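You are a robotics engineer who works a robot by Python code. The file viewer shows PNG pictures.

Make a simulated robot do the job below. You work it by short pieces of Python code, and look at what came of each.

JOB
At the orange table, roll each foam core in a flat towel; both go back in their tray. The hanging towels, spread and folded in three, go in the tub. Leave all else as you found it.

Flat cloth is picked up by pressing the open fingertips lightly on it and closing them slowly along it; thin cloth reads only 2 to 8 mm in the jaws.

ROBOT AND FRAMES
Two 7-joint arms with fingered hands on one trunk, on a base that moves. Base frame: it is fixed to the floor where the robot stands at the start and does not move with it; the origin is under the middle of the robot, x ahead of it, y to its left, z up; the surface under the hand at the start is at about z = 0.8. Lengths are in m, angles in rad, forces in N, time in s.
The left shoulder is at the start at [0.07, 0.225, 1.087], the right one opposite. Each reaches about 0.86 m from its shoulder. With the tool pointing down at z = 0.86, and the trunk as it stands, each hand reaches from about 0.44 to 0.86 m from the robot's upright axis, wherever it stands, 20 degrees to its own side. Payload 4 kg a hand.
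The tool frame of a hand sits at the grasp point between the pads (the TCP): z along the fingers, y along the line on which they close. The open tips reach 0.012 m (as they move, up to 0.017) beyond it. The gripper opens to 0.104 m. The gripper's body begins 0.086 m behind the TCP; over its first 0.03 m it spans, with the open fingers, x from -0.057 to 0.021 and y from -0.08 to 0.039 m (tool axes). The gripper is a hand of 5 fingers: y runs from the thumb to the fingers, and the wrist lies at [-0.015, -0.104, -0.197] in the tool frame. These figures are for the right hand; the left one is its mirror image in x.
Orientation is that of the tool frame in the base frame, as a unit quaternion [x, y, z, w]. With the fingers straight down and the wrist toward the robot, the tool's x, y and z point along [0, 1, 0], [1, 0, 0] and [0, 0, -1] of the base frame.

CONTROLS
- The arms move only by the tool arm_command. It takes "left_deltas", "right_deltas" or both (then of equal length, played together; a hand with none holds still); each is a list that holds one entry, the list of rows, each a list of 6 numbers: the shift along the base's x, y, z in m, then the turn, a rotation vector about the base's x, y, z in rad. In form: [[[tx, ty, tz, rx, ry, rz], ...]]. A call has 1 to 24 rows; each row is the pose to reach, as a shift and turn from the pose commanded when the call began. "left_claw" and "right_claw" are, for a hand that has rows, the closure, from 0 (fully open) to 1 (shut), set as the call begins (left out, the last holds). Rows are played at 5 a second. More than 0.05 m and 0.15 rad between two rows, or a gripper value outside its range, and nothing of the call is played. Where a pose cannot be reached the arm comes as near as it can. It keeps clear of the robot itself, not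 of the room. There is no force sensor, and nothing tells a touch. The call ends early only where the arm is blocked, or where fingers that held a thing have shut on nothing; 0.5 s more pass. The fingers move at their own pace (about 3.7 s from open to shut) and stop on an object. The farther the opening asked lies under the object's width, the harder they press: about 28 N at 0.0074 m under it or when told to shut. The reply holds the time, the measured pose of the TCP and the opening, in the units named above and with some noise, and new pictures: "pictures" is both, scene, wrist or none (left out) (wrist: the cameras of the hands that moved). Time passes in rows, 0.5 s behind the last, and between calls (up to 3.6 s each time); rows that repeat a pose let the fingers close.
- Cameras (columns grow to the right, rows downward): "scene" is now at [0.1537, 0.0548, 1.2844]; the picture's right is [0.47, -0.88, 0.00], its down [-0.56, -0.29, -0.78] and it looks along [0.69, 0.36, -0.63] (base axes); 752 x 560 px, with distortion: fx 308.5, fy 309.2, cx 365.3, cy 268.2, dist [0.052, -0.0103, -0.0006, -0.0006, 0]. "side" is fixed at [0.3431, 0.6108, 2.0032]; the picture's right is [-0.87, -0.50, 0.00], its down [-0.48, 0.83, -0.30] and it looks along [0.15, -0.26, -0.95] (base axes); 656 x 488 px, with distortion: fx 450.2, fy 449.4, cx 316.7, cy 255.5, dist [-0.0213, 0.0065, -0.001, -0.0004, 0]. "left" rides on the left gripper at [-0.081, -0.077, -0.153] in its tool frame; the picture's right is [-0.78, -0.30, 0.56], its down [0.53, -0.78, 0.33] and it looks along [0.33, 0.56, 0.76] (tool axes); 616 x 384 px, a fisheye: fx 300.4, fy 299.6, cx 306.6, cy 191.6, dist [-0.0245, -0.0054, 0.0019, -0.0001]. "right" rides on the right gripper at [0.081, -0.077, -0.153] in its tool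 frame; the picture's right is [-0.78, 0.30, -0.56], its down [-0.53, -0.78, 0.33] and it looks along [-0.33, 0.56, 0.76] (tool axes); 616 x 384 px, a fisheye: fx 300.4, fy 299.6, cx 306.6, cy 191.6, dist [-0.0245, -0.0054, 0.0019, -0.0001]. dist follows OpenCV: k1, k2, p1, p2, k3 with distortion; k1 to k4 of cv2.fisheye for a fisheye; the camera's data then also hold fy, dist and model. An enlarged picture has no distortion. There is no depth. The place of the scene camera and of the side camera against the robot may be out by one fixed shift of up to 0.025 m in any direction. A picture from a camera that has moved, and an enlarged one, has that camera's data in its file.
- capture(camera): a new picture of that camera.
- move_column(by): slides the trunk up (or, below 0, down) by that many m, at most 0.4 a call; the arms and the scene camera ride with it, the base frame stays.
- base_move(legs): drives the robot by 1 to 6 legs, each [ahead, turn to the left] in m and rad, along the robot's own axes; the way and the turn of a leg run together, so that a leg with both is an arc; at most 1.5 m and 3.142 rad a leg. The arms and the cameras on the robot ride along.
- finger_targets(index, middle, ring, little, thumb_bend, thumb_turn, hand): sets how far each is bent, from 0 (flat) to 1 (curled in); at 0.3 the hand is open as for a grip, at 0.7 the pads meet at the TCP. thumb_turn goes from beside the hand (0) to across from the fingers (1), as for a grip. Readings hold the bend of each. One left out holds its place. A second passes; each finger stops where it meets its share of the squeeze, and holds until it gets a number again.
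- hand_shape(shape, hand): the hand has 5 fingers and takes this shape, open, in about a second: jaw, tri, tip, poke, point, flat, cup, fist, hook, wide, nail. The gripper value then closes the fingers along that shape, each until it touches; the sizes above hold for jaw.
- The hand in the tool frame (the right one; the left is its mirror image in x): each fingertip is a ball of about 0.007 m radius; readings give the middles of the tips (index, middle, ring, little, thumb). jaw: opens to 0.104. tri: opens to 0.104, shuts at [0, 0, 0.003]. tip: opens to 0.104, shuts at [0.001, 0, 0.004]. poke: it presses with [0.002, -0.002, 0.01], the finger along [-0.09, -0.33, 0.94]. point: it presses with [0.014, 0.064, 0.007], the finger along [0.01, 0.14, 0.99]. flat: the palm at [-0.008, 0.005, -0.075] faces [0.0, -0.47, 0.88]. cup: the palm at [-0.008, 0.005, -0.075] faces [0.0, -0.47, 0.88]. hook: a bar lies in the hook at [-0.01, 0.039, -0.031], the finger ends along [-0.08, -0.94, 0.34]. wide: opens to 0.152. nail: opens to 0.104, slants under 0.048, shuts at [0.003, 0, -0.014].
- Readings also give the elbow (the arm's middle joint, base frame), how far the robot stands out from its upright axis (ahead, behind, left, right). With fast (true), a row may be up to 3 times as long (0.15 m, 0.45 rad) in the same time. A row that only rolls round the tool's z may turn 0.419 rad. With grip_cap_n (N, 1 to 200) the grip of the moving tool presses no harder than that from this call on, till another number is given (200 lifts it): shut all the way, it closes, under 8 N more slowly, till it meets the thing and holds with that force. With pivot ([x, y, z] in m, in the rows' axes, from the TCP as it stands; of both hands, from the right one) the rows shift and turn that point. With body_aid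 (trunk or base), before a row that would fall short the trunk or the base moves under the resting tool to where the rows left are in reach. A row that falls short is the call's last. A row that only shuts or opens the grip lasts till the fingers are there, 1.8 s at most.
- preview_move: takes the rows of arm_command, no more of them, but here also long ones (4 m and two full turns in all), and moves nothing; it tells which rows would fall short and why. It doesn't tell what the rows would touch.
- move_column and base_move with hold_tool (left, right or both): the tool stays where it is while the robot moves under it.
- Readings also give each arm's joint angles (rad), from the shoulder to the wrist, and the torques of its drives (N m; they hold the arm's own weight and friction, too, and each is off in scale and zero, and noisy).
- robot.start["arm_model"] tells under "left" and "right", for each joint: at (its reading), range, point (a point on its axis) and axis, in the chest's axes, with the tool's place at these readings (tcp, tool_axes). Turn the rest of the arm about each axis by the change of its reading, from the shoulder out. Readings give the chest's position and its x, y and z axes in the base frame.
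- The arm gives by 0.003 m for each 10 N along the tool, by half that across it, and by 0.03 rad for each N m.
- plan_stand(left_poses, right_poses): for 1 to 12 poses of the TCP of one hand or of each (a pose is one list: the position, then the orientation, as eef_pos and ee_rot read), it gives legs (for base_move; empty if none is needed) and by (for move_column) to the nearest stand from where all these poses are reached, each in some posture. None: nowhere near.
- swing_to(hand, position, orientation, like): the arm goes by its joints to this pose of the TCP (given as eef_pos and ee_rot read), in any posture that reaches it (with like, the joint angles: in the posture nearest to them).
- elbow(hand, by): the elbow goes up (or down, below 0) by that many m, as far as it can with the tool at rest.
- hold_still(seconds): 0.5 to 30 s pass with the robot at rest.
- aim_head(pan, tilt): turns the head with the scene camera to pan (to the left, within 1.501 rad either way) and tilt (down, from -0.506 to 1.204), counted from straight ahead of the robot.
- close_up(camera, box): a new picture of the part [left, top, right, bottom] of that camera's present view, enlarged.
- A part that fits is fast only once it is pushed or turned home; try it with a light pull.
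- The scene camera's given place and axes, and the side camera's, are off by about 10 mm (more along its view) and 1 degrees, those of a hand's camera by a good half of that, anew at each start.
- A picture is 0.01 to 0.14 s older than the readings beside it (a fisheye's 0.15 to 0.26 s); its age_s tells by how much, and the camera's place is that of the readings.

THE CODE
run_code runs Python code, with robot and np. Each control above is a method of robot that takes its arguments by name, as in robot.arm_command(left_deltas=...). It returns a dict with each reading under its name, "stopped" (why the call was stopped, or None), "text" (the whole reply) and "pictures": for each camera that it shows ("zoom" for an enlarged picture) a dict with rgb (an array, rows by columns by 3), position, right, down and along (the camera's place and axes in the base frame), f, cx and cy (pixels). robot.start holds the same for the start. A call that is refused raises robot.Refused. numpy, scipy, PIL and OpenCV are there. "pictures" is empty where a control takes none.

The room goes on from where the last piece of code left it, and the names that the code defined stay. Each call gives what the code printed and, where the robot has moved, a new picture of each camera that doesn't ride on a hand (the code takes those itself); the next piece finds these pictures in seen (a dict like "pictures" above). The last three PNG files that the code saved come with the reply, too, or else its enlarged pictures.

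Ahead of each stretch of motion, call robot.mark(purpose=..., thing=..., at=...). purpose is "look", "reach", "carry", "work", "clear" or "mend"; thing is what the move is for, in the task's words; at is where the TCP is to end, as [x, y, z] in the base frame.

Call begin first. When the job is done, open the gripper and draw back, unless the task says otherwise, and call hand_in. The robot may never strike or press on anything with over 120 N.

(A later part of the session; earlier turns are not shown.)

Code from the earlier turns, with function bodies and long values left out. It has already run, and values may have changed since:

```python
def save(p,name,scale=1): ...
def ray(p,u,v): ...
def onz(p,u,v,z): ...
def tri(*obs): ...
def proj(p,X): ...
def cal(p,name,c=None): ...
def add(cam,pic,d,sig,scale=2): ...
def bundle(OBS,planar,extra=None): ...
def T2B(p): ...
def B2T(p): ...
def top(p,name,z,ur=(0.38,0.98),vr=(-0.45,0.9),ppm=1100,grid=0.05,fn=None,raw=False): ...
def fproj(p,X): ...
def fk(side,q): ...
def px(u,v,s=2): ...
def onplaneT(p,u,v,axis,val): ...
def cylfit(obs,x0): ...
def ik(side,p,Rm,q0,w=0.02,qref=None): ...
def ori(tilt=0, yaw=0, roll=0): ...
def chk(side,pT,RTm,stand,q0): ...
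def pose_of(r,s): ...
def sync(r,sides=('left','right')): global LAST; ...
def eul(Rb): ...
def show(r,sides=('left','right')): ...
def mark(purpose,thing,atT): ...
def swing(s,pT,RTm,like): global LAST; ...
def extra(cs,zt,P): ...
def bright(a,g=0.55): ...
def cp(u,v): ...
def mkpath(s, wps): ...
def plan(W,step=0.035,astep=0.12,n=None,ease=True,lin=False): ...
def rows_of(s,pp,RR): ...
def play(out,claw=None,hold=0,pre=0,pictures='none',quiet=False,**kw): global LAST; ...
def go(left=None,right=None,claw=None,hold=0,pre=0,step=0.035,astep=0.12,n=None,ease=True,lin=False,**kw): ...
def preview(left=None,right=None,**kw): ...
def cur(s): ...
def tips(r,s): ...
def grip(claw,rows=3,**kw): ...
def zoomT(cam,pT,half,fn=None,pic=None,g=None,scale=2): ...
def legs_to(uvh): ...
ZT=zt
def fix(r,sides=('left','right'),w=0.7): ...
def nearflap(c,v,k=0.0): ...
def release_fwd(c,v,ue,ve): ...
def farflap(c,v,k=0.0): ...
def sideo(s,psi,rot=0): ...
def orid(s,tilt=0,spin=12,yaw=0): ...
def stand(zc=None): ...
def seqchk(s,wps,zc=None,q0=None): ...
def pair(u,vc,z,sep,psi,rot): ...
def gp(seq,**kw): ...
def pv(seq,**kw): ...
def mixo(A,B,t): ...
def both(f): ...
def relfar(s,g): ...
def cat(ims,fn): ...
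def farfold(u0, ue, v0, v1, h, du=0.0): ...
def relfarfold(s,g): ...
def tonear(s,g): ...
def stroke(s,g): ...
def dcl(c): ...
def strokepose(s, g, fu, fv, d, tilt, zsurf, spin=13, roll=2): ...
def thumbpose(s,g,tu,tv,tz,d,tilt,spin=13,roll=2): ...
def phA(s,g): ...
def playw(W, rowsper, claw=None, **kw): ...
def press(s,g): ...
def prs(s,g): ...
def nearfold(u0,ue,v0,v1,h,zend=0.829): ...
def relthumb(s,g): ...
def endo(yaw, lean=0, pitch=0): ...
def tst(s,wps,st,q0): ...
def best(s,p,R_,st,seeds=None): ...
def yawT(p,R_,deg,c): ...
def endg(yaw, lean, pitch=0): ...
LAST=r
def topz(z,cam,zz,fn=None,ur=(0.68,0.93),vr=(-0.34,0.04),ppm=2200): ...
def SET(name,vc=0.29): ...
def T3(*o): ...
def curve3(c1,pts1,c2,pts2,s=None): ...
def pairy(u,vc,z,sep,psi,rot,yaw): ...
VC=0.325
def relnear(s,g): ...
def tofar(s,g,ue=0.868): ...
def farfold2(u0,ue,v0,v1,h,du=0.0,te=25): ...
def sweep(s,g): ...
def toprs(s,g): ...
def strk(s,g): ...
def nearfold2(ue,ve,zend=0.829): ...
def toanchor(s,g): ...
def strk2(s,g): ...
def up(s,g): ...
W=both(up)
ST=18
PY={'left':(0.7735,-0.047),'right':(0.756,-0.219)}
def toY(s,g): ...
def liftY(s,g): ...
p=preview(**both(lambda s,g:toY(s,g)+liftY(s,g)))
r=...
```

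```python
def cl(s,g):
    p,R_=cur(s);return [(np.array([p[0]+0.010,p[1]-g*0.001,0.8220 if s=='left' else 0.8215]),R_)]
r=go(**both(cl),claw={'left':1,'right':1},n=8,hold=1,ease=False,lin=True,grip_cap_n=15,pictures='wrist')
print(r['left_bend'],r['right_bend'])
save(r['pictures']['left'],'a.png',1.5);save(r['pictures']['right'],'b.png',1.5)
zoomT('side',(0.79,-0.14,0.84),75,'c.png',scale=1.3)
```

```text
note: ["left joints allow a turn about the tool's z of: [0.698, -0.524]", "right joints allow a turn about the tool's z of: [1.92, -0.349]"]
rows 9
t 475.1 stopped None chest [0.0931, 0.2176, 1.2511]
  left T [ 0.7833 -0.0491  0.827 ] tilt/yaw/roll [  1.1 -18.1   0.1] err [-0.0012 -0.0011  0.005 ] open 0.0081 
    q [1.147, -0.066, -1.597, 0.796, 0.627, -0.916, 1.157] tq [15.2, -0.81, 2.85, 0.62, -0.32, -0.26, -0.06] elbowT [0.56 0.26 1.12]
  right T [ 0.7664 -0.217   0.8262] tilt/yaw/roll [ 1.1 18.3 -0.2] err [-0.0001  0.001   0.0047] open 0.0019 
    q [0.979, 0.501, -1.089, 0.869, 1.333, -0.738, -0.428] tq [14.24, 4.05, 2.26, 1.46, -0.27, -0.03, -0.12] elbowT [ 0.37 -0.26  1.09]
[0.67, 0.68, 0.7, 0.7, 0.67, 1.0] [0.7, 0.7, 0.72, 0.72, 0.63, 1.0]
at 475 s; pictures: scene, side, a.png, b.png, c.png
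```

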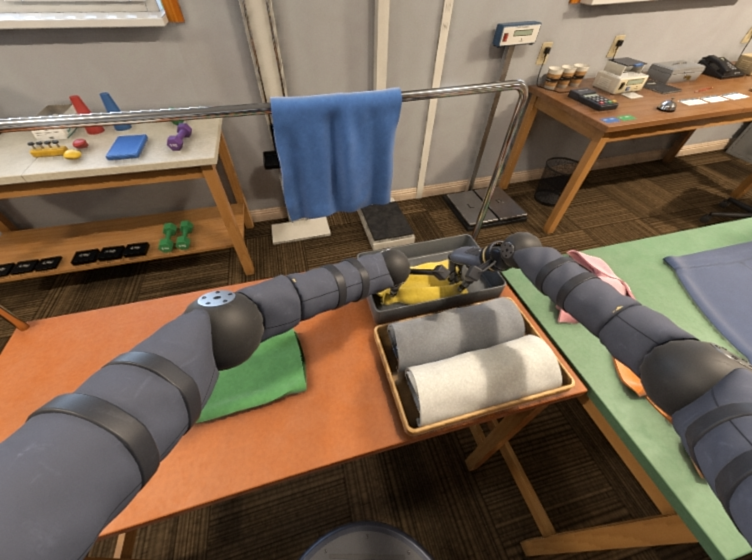

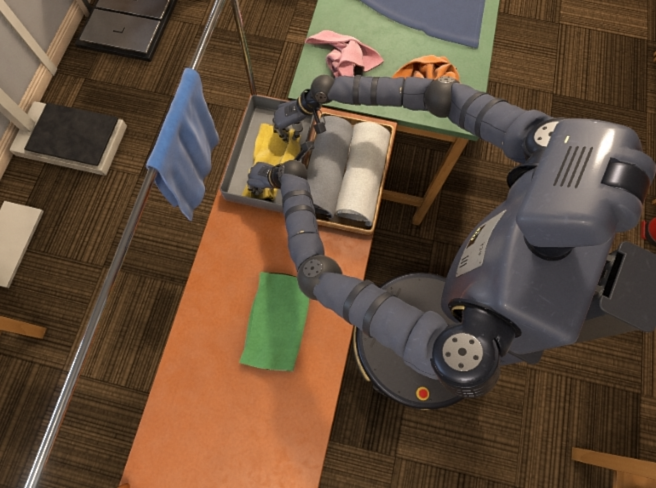

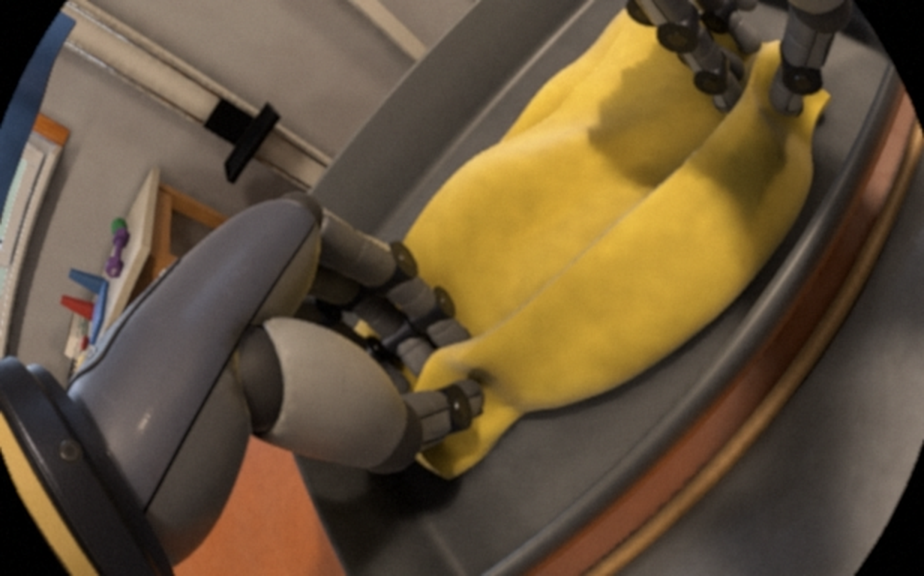

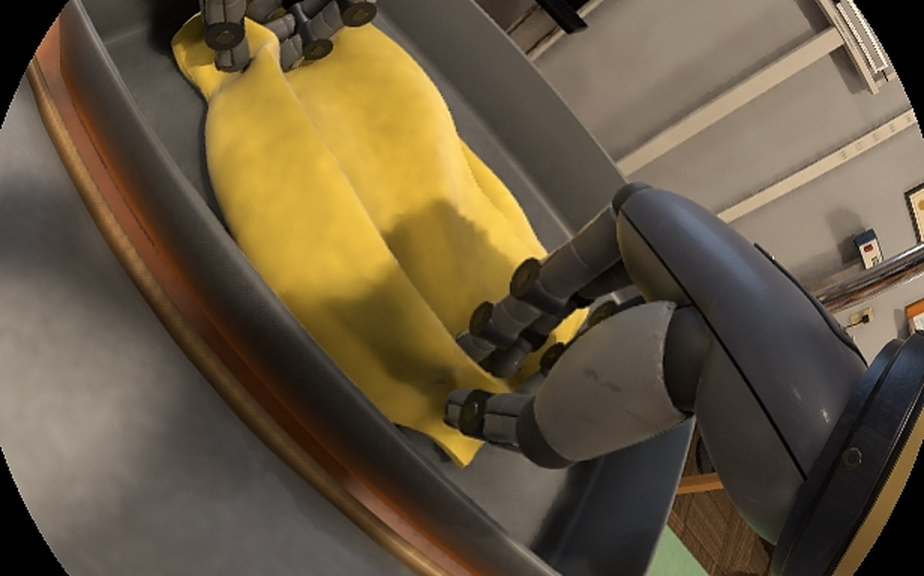

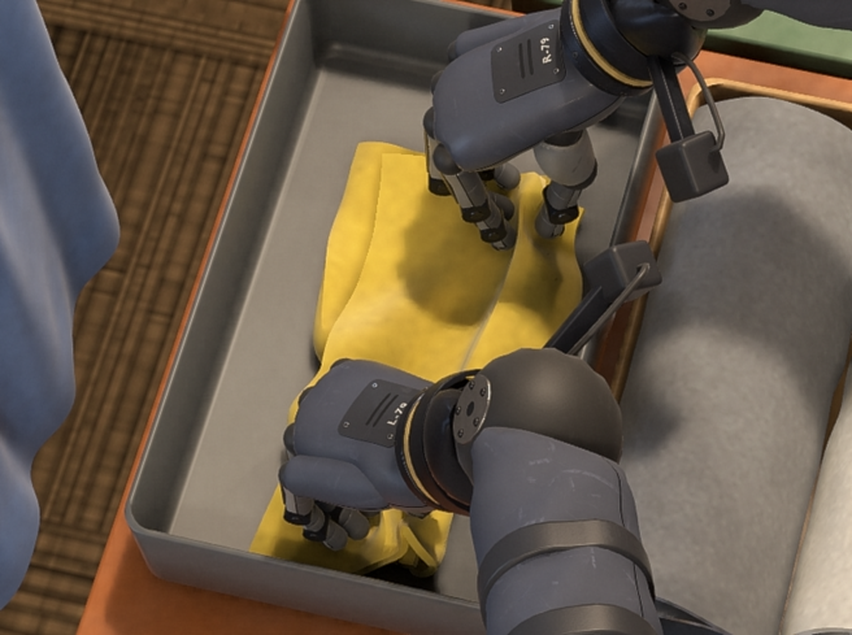

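```python
vy=-0.146;hy=0.086
def lift(s,g):
    p,R_=cur(s)
    return [((p[0]+0.008,p[1]-0.003,0.865),orid(s,3,ST)),((0.812,vy+g*hy+0.003,0.915),orid(s,9,ST)),((0.84,vy+g*hy,0.938),orid(s,14,ST))]
W=both(lift)
p=preview(**W)
if 'every row' in p['text']:
    r=go(**W,step=0.022,hold=1,pictures='wrist')
    save(r['pictures']['left'],'a.png',1.5);save(r['pictures']['right'],'b.png',1.5)
    zoomT('scene',(0.84,-0.14,0.88),70,'c.png',scale=1.3)
```

```text
every row is in reach
left fingertips at the last pose, as now bent (base frame): [[0.836, 0.17, 0.938], [0.834, 0.187, 0.938], [0.831, 0.203, 0.942], [0.829, 0.216, 0.955], [0.813, 0.174, 0.933]]
right fingertips at the last pose, as now bent (base frame): [[0.872, 0.017, 0.935], [0.881, 0.003, 0.935], [0.887, -0.013, 0.939], [0.892, -0.025, 0.954], [0.856, -0.001, 0.93]]
note: ["left joints allow a turn about the tool's z of: [0.698, -0.524]", "right joints allow a turn about the tool's z of: [0.0, -0.349]"]
rows 10
t 477.7 stopped None chest [0.0954, 0.2171, 1.2511]
  left T [ 0.84   -0.0606  0.9388] tilt/yaw/roll [ 13.3 -17.4   4.1] err [-0.     -0.0006  0.0008] open 0.0056 
    q [1.307, -0.045, -1.592, 0.881, 0.515, -1.0, 1.21] tq [19.59, -1.05, 4.88, 1.28, -0.85, 0.13, 0.03] elbowT [0.58 0.26 1.16]
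  right T [ 0.8397 -0.2324  0.9381] tilt/yaw/roll [13.2 17.5 -4.3] err [-0.0003 -0.0004  0.0001] open 0.0 
    q [1.117, 0.476, -1.014, 0.829, 1.367, -0.693, -0.506] tq [18.33, 2.88, 4.36, 3.91, 0.12, 0.79, 0.01] elbowT [ 0.39 -0.26  1.13]
at 478 s; pictures: scene, side, a.png, b.png, c.png
```

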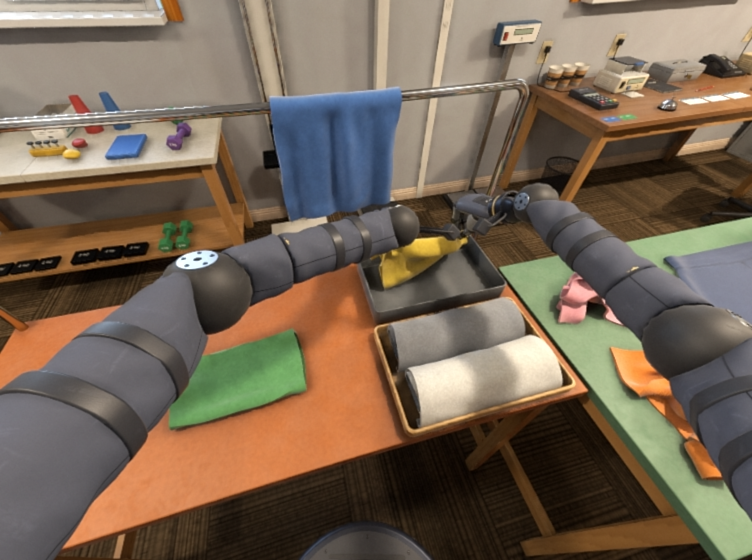

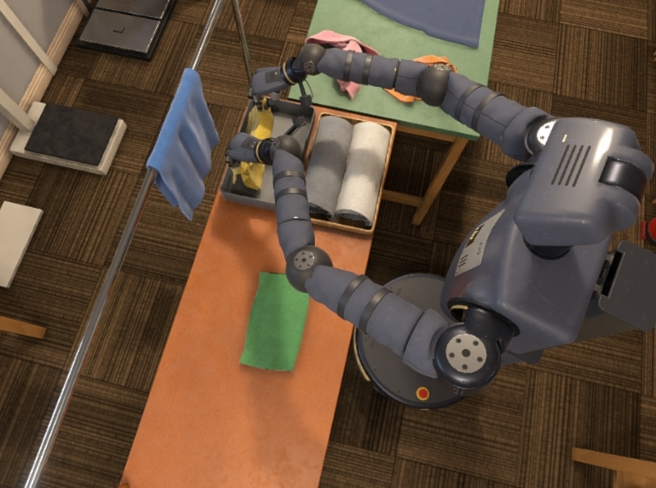

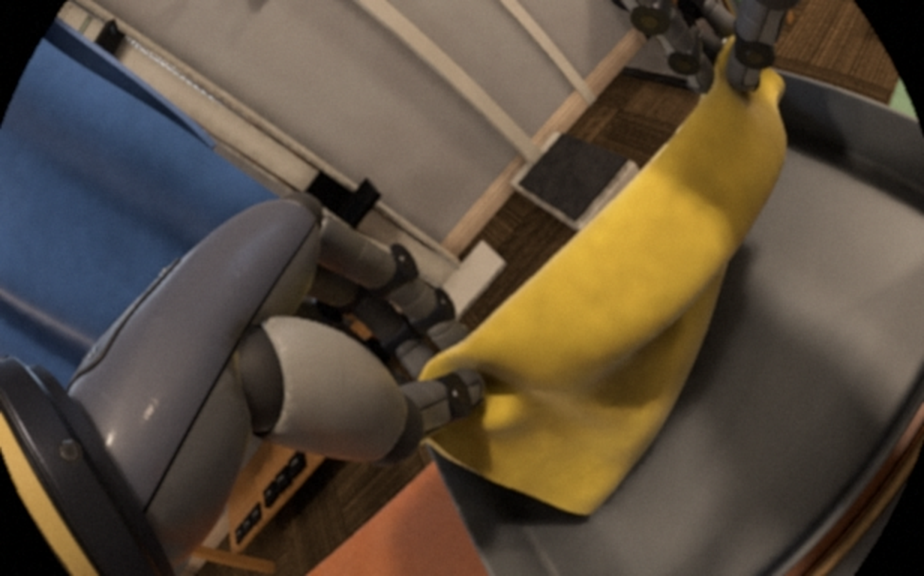

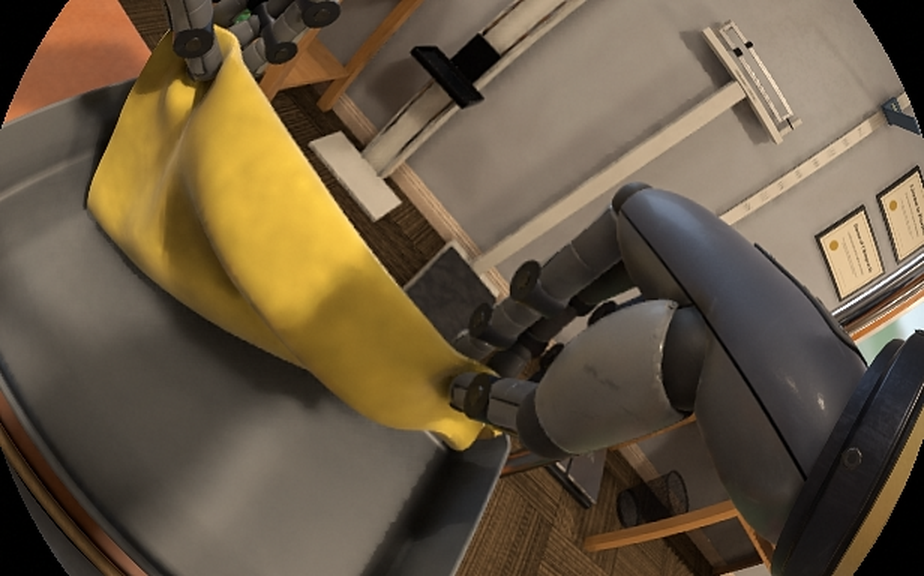

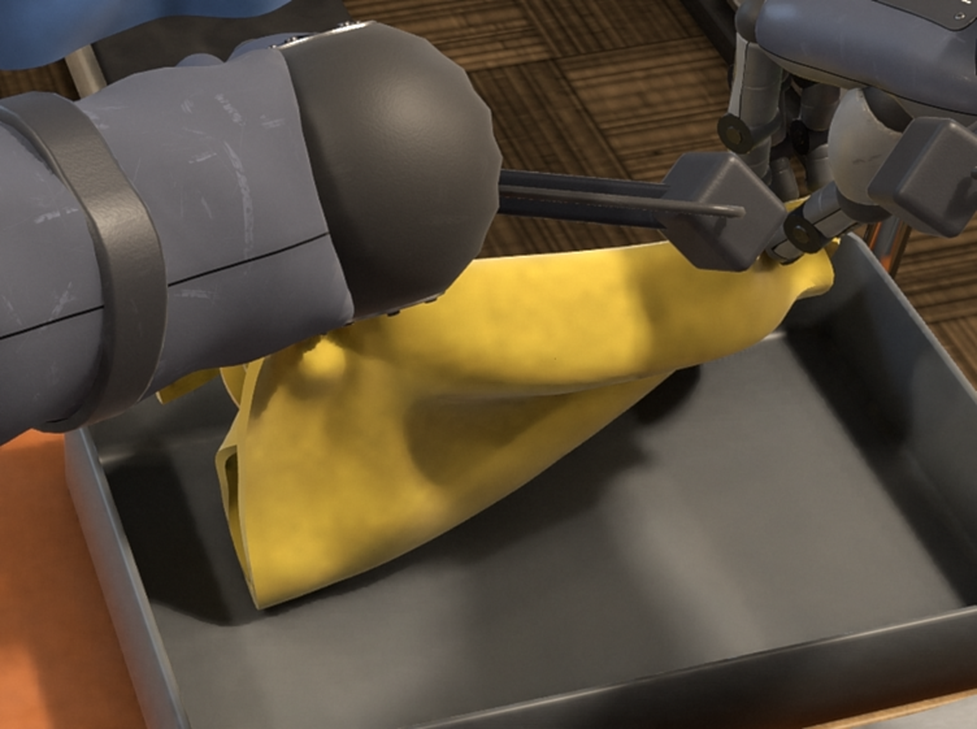

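```python
z1=zoomT('scene',(0.83,-0.02,0.87),36,'a.png',scale=1.4,g=1.2)
z2=zoomT('side',(0.84,-0.03,0.87),34,'b.png',scale=1.6,g=1.2)
z3=zoomT('side',(0.85,-0.22,0.88),40,'c.png',scale=1.6,g=1.2)
S_=cal(z1,'scene');
PL,PRr=cal(r['pictures']['left'],'left'),cal(r['pictures']['right'],'right')
for a,b in (((588,516),(88,205)),):
    X,e=tri((PL,a[0]/1.5,a[1]/1.5),(PRr,b[0]/1.5,b[1]/1.5));print(B2T(X).round(3),e)
k=1.5
curve3(PL,[(620,480),(660,425),(690,370),(710,320),(722,280)],PRr,[(88,205),(110,240),(150,280),(200,315),(250,345),(305,370)])
```

```text
[ 0.804 -0.034  0.816] 0.00021794329824758652
   [ 0.82  -0.053  0.784] 0.0001 tool  [117. 247.]
   [ 0.818 -0.097  0.806] 0.0001 tool  [156. 284.]
   [ 0.819 -0.131  0.827] 0.0001 tool  [197. 313.]
   [ 0.827 -0.158  0.833] 0.0001 tool  [241. 340.]
   [ 0.832 -0.178  0.84 ] 0.0001 tool  [277. 357.]
at 478 s; pictures: a.png, b.png, c.png
```

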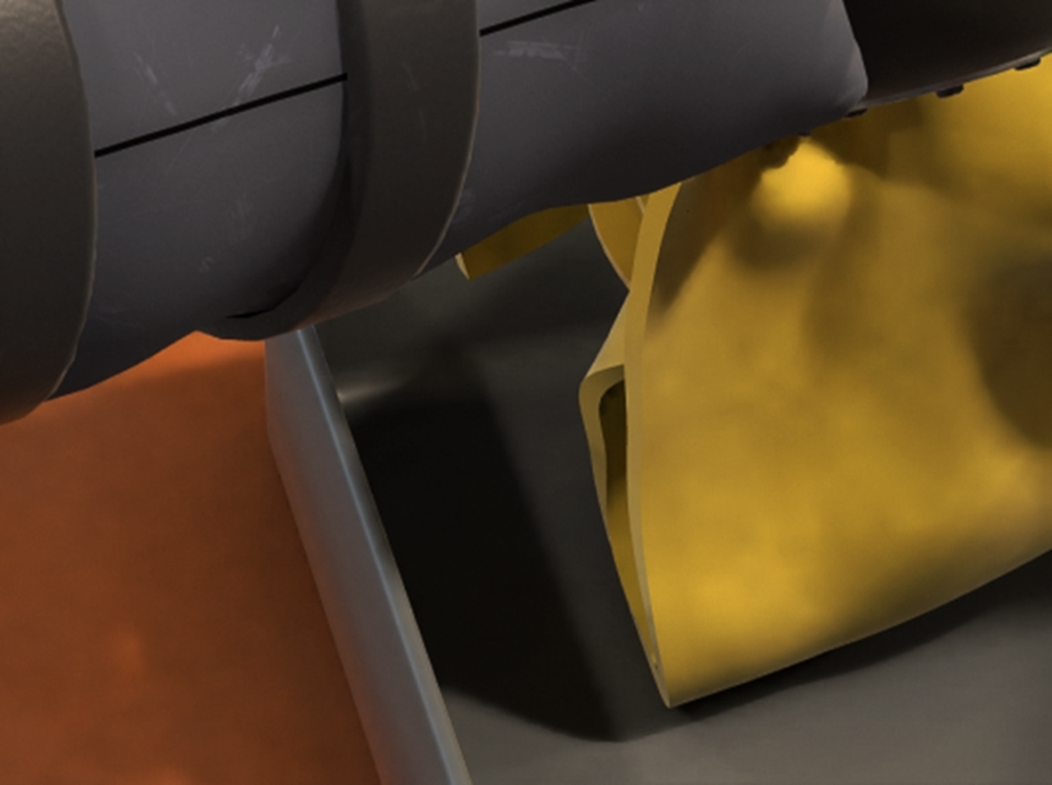

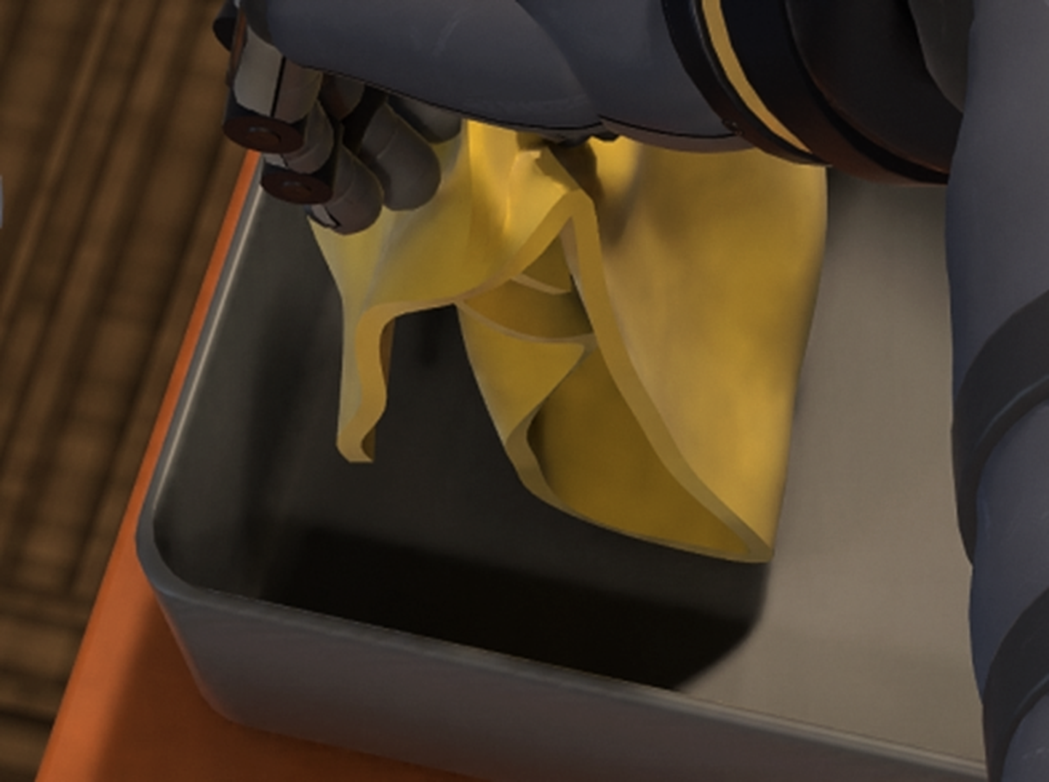

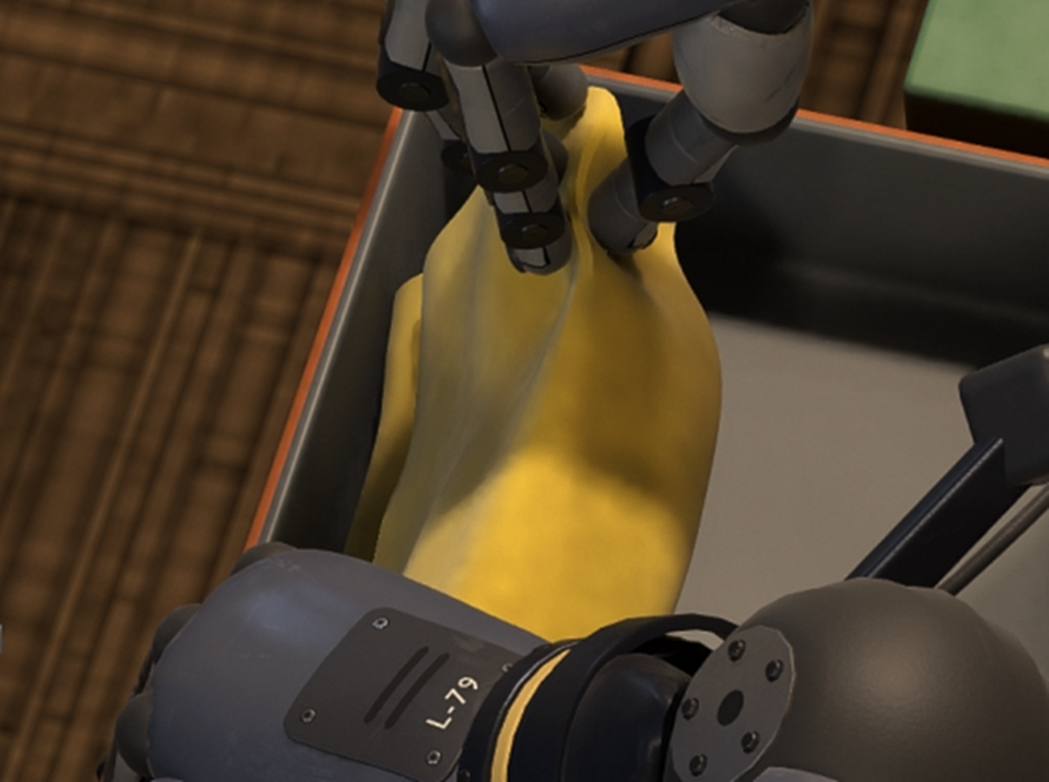

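```python
S_,D_=cal(z1,'scene'),cal(z2,'side')
def T2_(a,b):
    X,e=tri((S_,a[0]/1.4,a[1]/1.4),(D_,b[0]/1.6,b[1]/1.6));return B2T(X).round(3),round(e,4)
print('F',T2_((668,703),(771,558)))
print('T end',T2_((468,277),(370,462)))
def c3(pts_side,poly_scene):
    P2=np.array(poly_scene,float);t=np.linspace(0,len(P2)-1,200);Q=np.stack([np.interp(t,range(len(P2)),P2[:,i]) for i in (0,1)],1)
    for p in pts_side:
        res=[tri((D_,p[0]/1.6,p[1]/1.6),(S_,q[0]/1.4,q[1]/1.4)) for q in Q];i=np.argmin([e for _,e in res]);print('  ',p,B2T(res[i][0]).round(3),round(res[i][1],4),Q[i].round())
print('I');c3([(700,551),(620,533),(550,502),(520,470),(516,440),(540,400),(585,350)],[(662,690),(630,600),(605,520),(590,440),(588,392),(605,374),(630,366)])
print('I2');c3([(560,340),(500,326),(462,303)],[(635,300),(610,262),(595,232),(589,205)])
print('B');c3([(740,530),(680,470),(630,390),(595,300),(580,230)],[(662,680),(645,600),(635,500),(632,400),(640,290),(650,230),(668,190)])
for p in ((590,345),(460,305),(565,290),(515,278),(575,195)): print(p,[onplaneT(D_,p[0]/1.6,p[1]/1.6,1,v).round(3) for v in (-0.02,-0.03)])
```

```text
F (array([ 0.803, -0.037,  0.813]), np.float64(0.0011))
T end (array([ 0.867, -0.017,  0.865]), np.float64(0.0012))
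I
   (700, 551) [ 0.821 -0.043  0.794] 0.0005 [662. 690.]
   (620, 533) [ 0.839 -0.046  0.786] 0.0 [646. 644.]
   (550, 502) [ 0.85  -0.043  0.802] 0.0 [615. 552.]
   (520, 470) [ 0.852 -0.039  0.822] 0.0 [597. 477.]
   (516, 440) [ 0.848 -0.036  0.843] 0.0 [589. 419.]
   (540, 400) [ 0.84  -0.036  0.863] 0.0 [605. 374.]
   (585, 350) [ 0.83  -0.039  0.876] 0.0024 [630. 366.]
I2
   (560, 340) [ 0.833 -0.037  0.888] 0.0006 [635. 300.]
   (500, 326) [ 0.843 -0.035  0.893] 0.0 [602. 246.]
   (462, 303) [ 0.849 -0.035  0.897] 0.0007 [589. 205.]
B
   (740, 530) [ 0.808 -0.038  0.82 ] 0.0 [658. 661.]
   (680, 470) [ 0.815 -0.035  0.847] 0.0 [638. 534.]
   (630, 390) [ 0.82  -0.034  0.879] 0.0 [633. 392.]
   (595, 300) [ 0.823 -0.036  0.91 ] 0.0 [646. 255.]
   (580, 230) [ 0.825 -0.041  0.922] 0.0013 [668. 190.]
(590, 345) [array([ 0.817, -0.02 ,  0.924]), array([ 0.823, -0.03 ,  0.903])]
(460, 305) [array([ 0.84 , -0.02 ,  0.929]), array([ 0.847, -0.03 ,  0.908])]
(565, 290) [array([ 0.819, -0.02 ,  0.944]), array([ 0.825, -0.03 ,  0.923])]
(515, 278) [array([ 0.827, -0.02 ,  0.944]), array([ 0.834, -0.03 ,  0.923])]
(575, 195) [array([ 0.811, -0.02 ,  0.981]), array([ 0.817, -0.03 ,  0.96 ])]
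at 478 s; pictures: none, as the robot has not moved
```

```python
W=dict(left=[((0.866,-0.062,0.934),orid('left',21,ST))],right=[((0.856,-0.232,0.912),orid('right',18,ST))])
p=preview(**W)
if 'every row' in p['text']:
    r=go(**W,n=4,pictures='wrist')
    z1=zoomT('scene',(0.84,-0.13,0.86),66,'a.png',scale=1.4,g=1.1)
    z2=zoomT('side',(0.84,-0.03,0.86),36,'b.png',scale=1.4,g=1.2)
    z3=zoomT('side',(0.85,-0.22,0.87),40,'c.png',scale=1.4,g=1.2)
```

```text
every row is in reach
left fingertips at the last pose, as now bent (base frame): [[0.862, 0.174, 0.934], [0.859, 0.193, 0.935], [0.854, 0.207, 0.939], [0.852, 0.221, 0.953], [0.842, 0.178, 0.93]]
right fingertips at the last pose, as now bent (base frame): [[0.887, 0.023, 0.908], [0.898, 0.007, 0.91], [0.902, -0.009, 0.914], [0.906, -0.021, 0.929], [0.877, 0.008, 0.906]]
note: ["left joints allow a turn about the tool's z of: [0.698, -0.349]", "right joints allow a turn about the tool's z of: [0.0, -0.175]"]
rows 4
t 479.3 stopped None chest [0.0953, 0.217, 1.2511]
  left T [ 0.8661 -0.0628  0.9341] tilt/yaw/roll [ 19.9 -16.9   6.7] err [ 0.0001 -0.0008  0.0001] open 0.0053 
    q [1.285, -0.094, -1.632, 0.766, 0.377, -0.916, 1.274] tq [20.83, -0.96, 4.15, 0.54, -0.92, -0.22, 0.03] elbowT [0.57 0.25 1.16]
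  right T [ 0.8558 -0.2326  0.912 ] tilt/yaw/roll [17.3 17.2 -5.6] err [-0.0002 -0.0006  0.    ] open 0.0 
    q [1.077, 0.401, -0.949, 0.691, 1.447, -0.59, -0.709] tq [19.24, 2.93, 3.62, 3.46, 0.18, 0.68, -0.16] elbowT [ 0.4  -0.24  1.11]
at 480 s; pictures: scene, side, a.png, b.png, c.png
```

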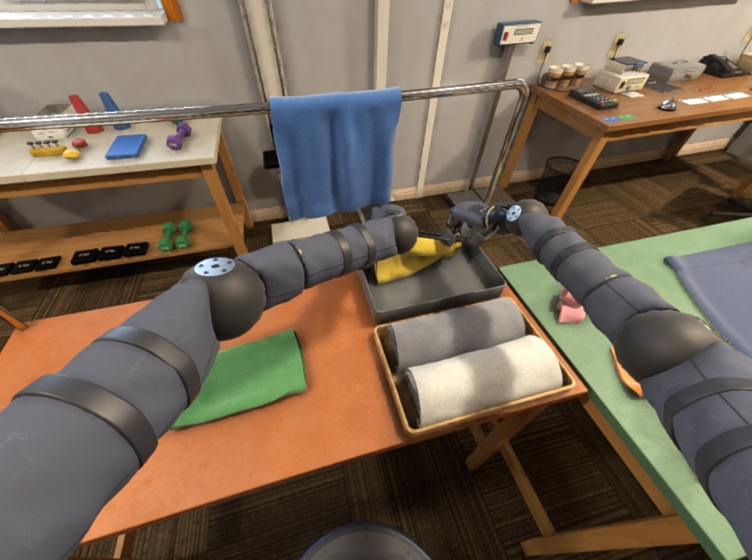

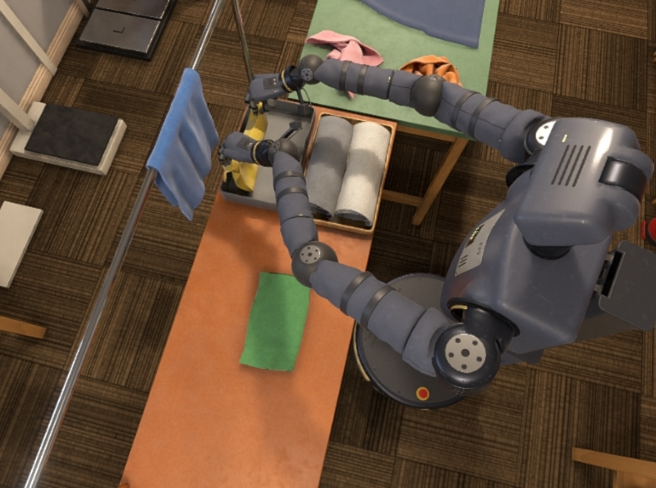

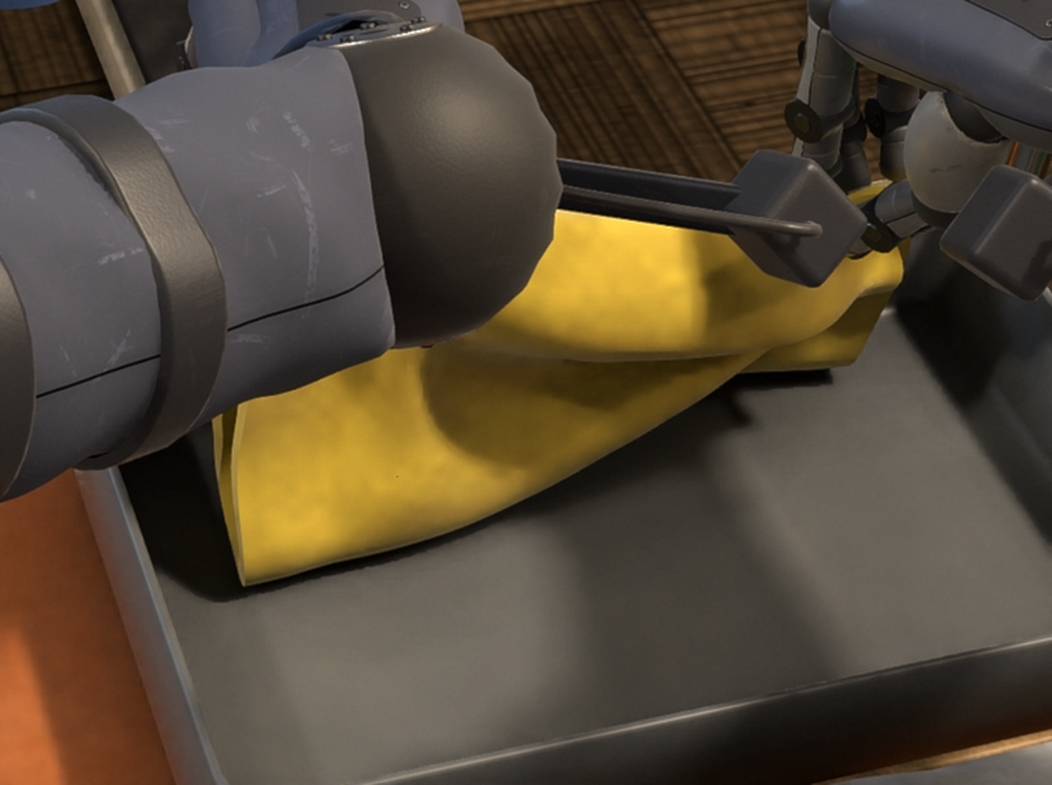

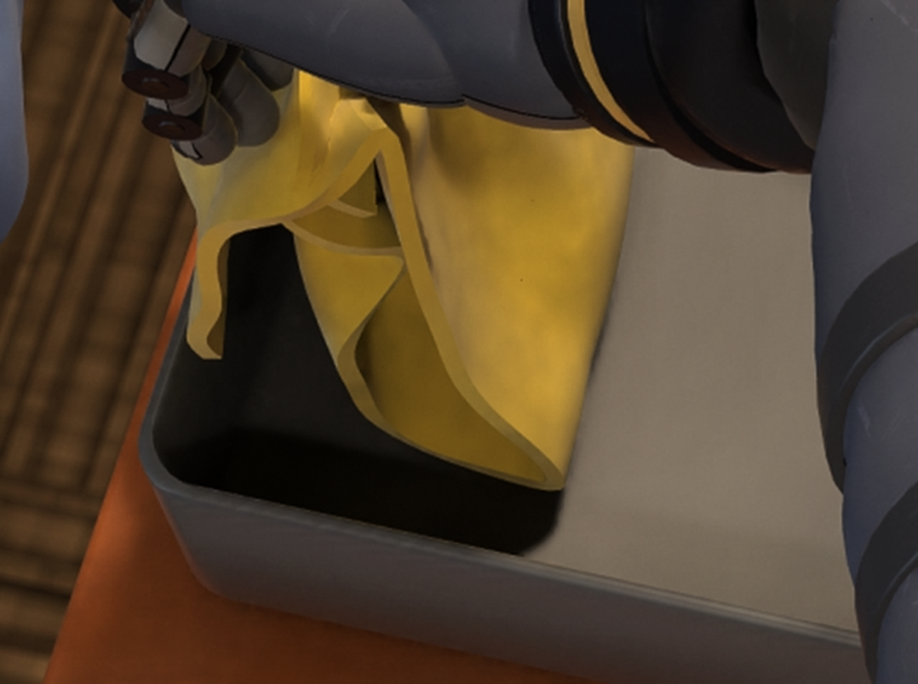

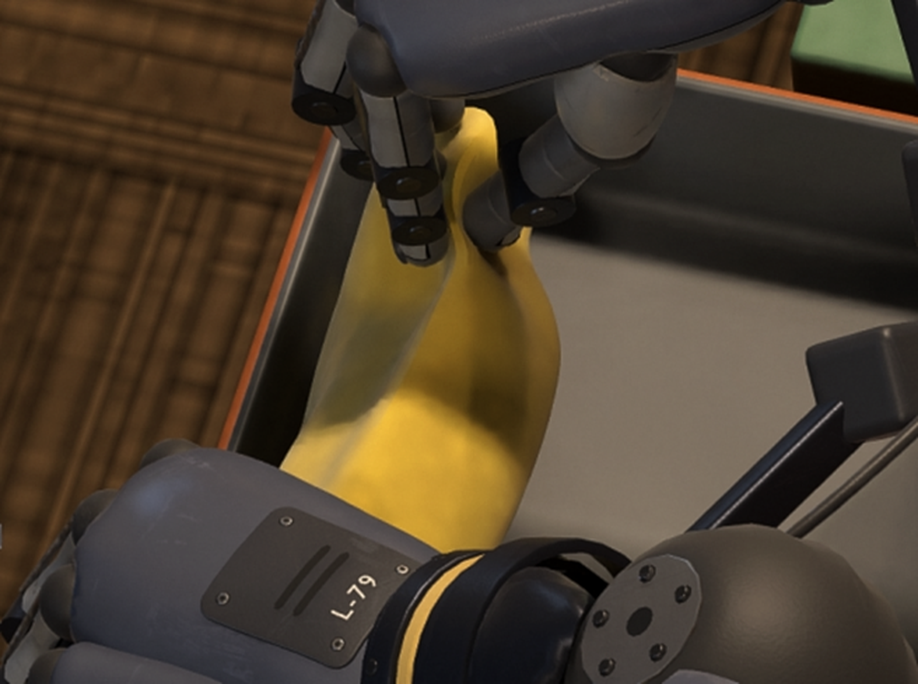

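```python
S_,D_=cal(z1,'scene'),cal(z2,'side')
for p in ((244,585),(400,548),(520,500),(640,440),(740,376),(800,370),(852,364)): print(p,[onplaneT(S_,p[0]/1.4,p[1]/1.4,2,z).round(3) for z in (0.805,0.815)])
for p in ((562,488),(380,425),(340,365)): print(p,[onplaneT(D_,p[0]/1.4,p[1]/1.4,1,v).round(3) for v in (-0.035,-0.042)])
save(r['pictures']['left'],'a.png',1.5);save(r['pictures']['right'],'b.png',1.5)
```

```text
(244, 585) [array([ 0.83 , -0.029,  0.805]), array([ 0.822, -0.026,  0.815])]
(400, 548) [array([ 0.832, -0.086,  0.805]), array([ 0.824, -0.082,  0.815])]
(520, 500) [array([ 0.843, -0.134,  0.805]), array([ 0.835, -0.129,  0.815])]
(640, 440) [array([ 0.859, -0.185,  0.805]), array([ 0.851, -0.18 ,  0.815])]
(740, 376) [array([ 0.881, -0.234,  0.805]), array([ 0.872, -0.228,  0.815])]
(800, 370) [array([ 0.878, -0.256,  0.805]), array([ 0.869, -0.25 ,  0.815])]
(852, 364) [array([ 0.876, -0.276,  0.805]), array([ 0.867, -0.27 ,  0.815])]
(562, 488) [array([ 0.83 , -0.035,  0.788]), array([ 0.834, -0.042,  0.771])]
(380, 425) [array([ 0.872, -0.035,  0.801]), array([ 0.877, -0.042,  0.785])]
(340, 365) [array([ 0.877, -0.035,  0.83 ]), array([ 0.882, -0.042,  0.814])]
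at 480 s; pictures: a.png, b.png
```

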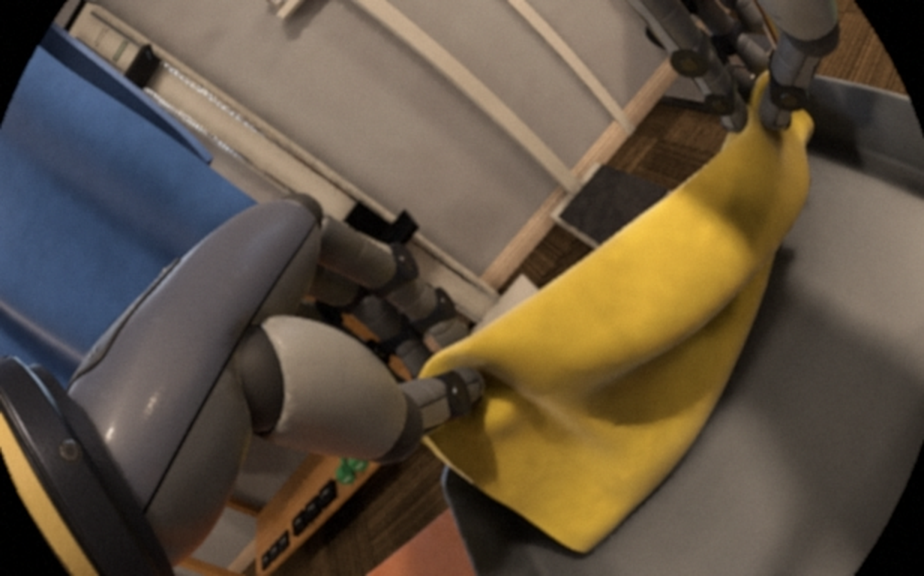

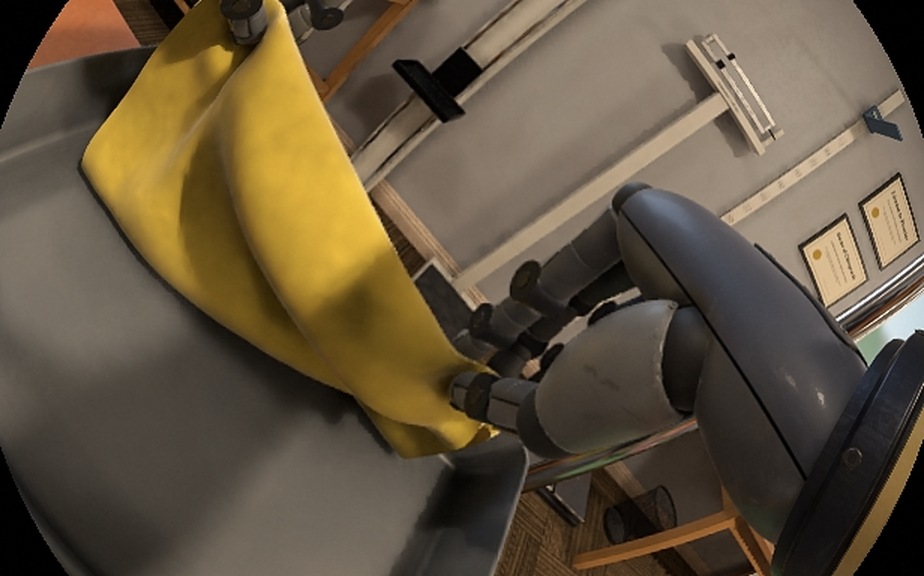

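```python
W=dict(left=[((0.832,-0.061,0.926),orid('left',15,ST)),((0.792,-0.061,0.886),orid('left',8,ST)),((0.768,-0.061,0.850),orid('left',3,ST))],
       right=[((0.830,-0.233,0.899),orid('right',14,ST)),((0.798,-0.233,0.868),orid('right',8,ST)),((0.777,-0.233,0.842),orid('right',3,ST))])
p=preview(**W)
if 'every row' in p['text']:
    r=go(**W,step=0.02,pictures='wrist')
    z2=zoomT('side',(0.81,-0.14,0.83),72,'c.png',scale=1.5,g=1.1)
    save(r['pictures']['left'],'a.png',1.5);save(r['pictures']['right'],'b.png',1.5)
```

```text
every row is in reach
left fingertips at the last pose, as now bent (base frame): [[0.767, 0.148, 0.847], [0.765, 0.166, 0.847], [0.76, 0.181, 0.851], [0.762, 0.196, 0.864], [0.747, 0.152, 0.848]]
right fingertips at the last pose, as now bent (base frame): [[0.81, -0.001, 0.837], [0.821, -0.016, 0.838], [0.827, -0.032, 0.842], [0.835, -0.043, 0.856], [0.8, -0.015, 0.839]]
note: ["left joints allow a turn about the tool's z of: [0.698, -0.524]", "right joints allow a turn about the tool's z of: [1.92, -0.349]"]
rows 9
t 481.7 stopped None chest [0.0954, 0.2173, 1.2511]
  left T [ 0.7684 -0.0614  0.8502] tilt/yaw/roll [  2.9 -18.    0.9] err [ 0.0004 -0.0004  0.0002] open 0.0047 
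    q [1.168, -0.049, -1.593, 0.927, 0.564, -1.019, 1.237] tq [18.21, -2.51, 5.01, 1.59, -0.52, 0.09, -0.07] elbowT [0.56 0.27 1.12]
  right T [ 0.7764 -0.2334  0.842 ] tilt/yaw/roll [ 3.1 18.1 -0.7] err [-0.0006 -0.0004  0.    ] open 0.0 
    q [1.002, 0.517, -1.079, 0.852, 1.379, -0.73, -0.48] tq [17.25, 3.71, 4.05, 3.3, 0.1, 0.64, 0.03] elbowT [ 0.37 -0.26  1.1 ]
at 482 s; pictures: scene, side, c.png, a.png, b.png
```

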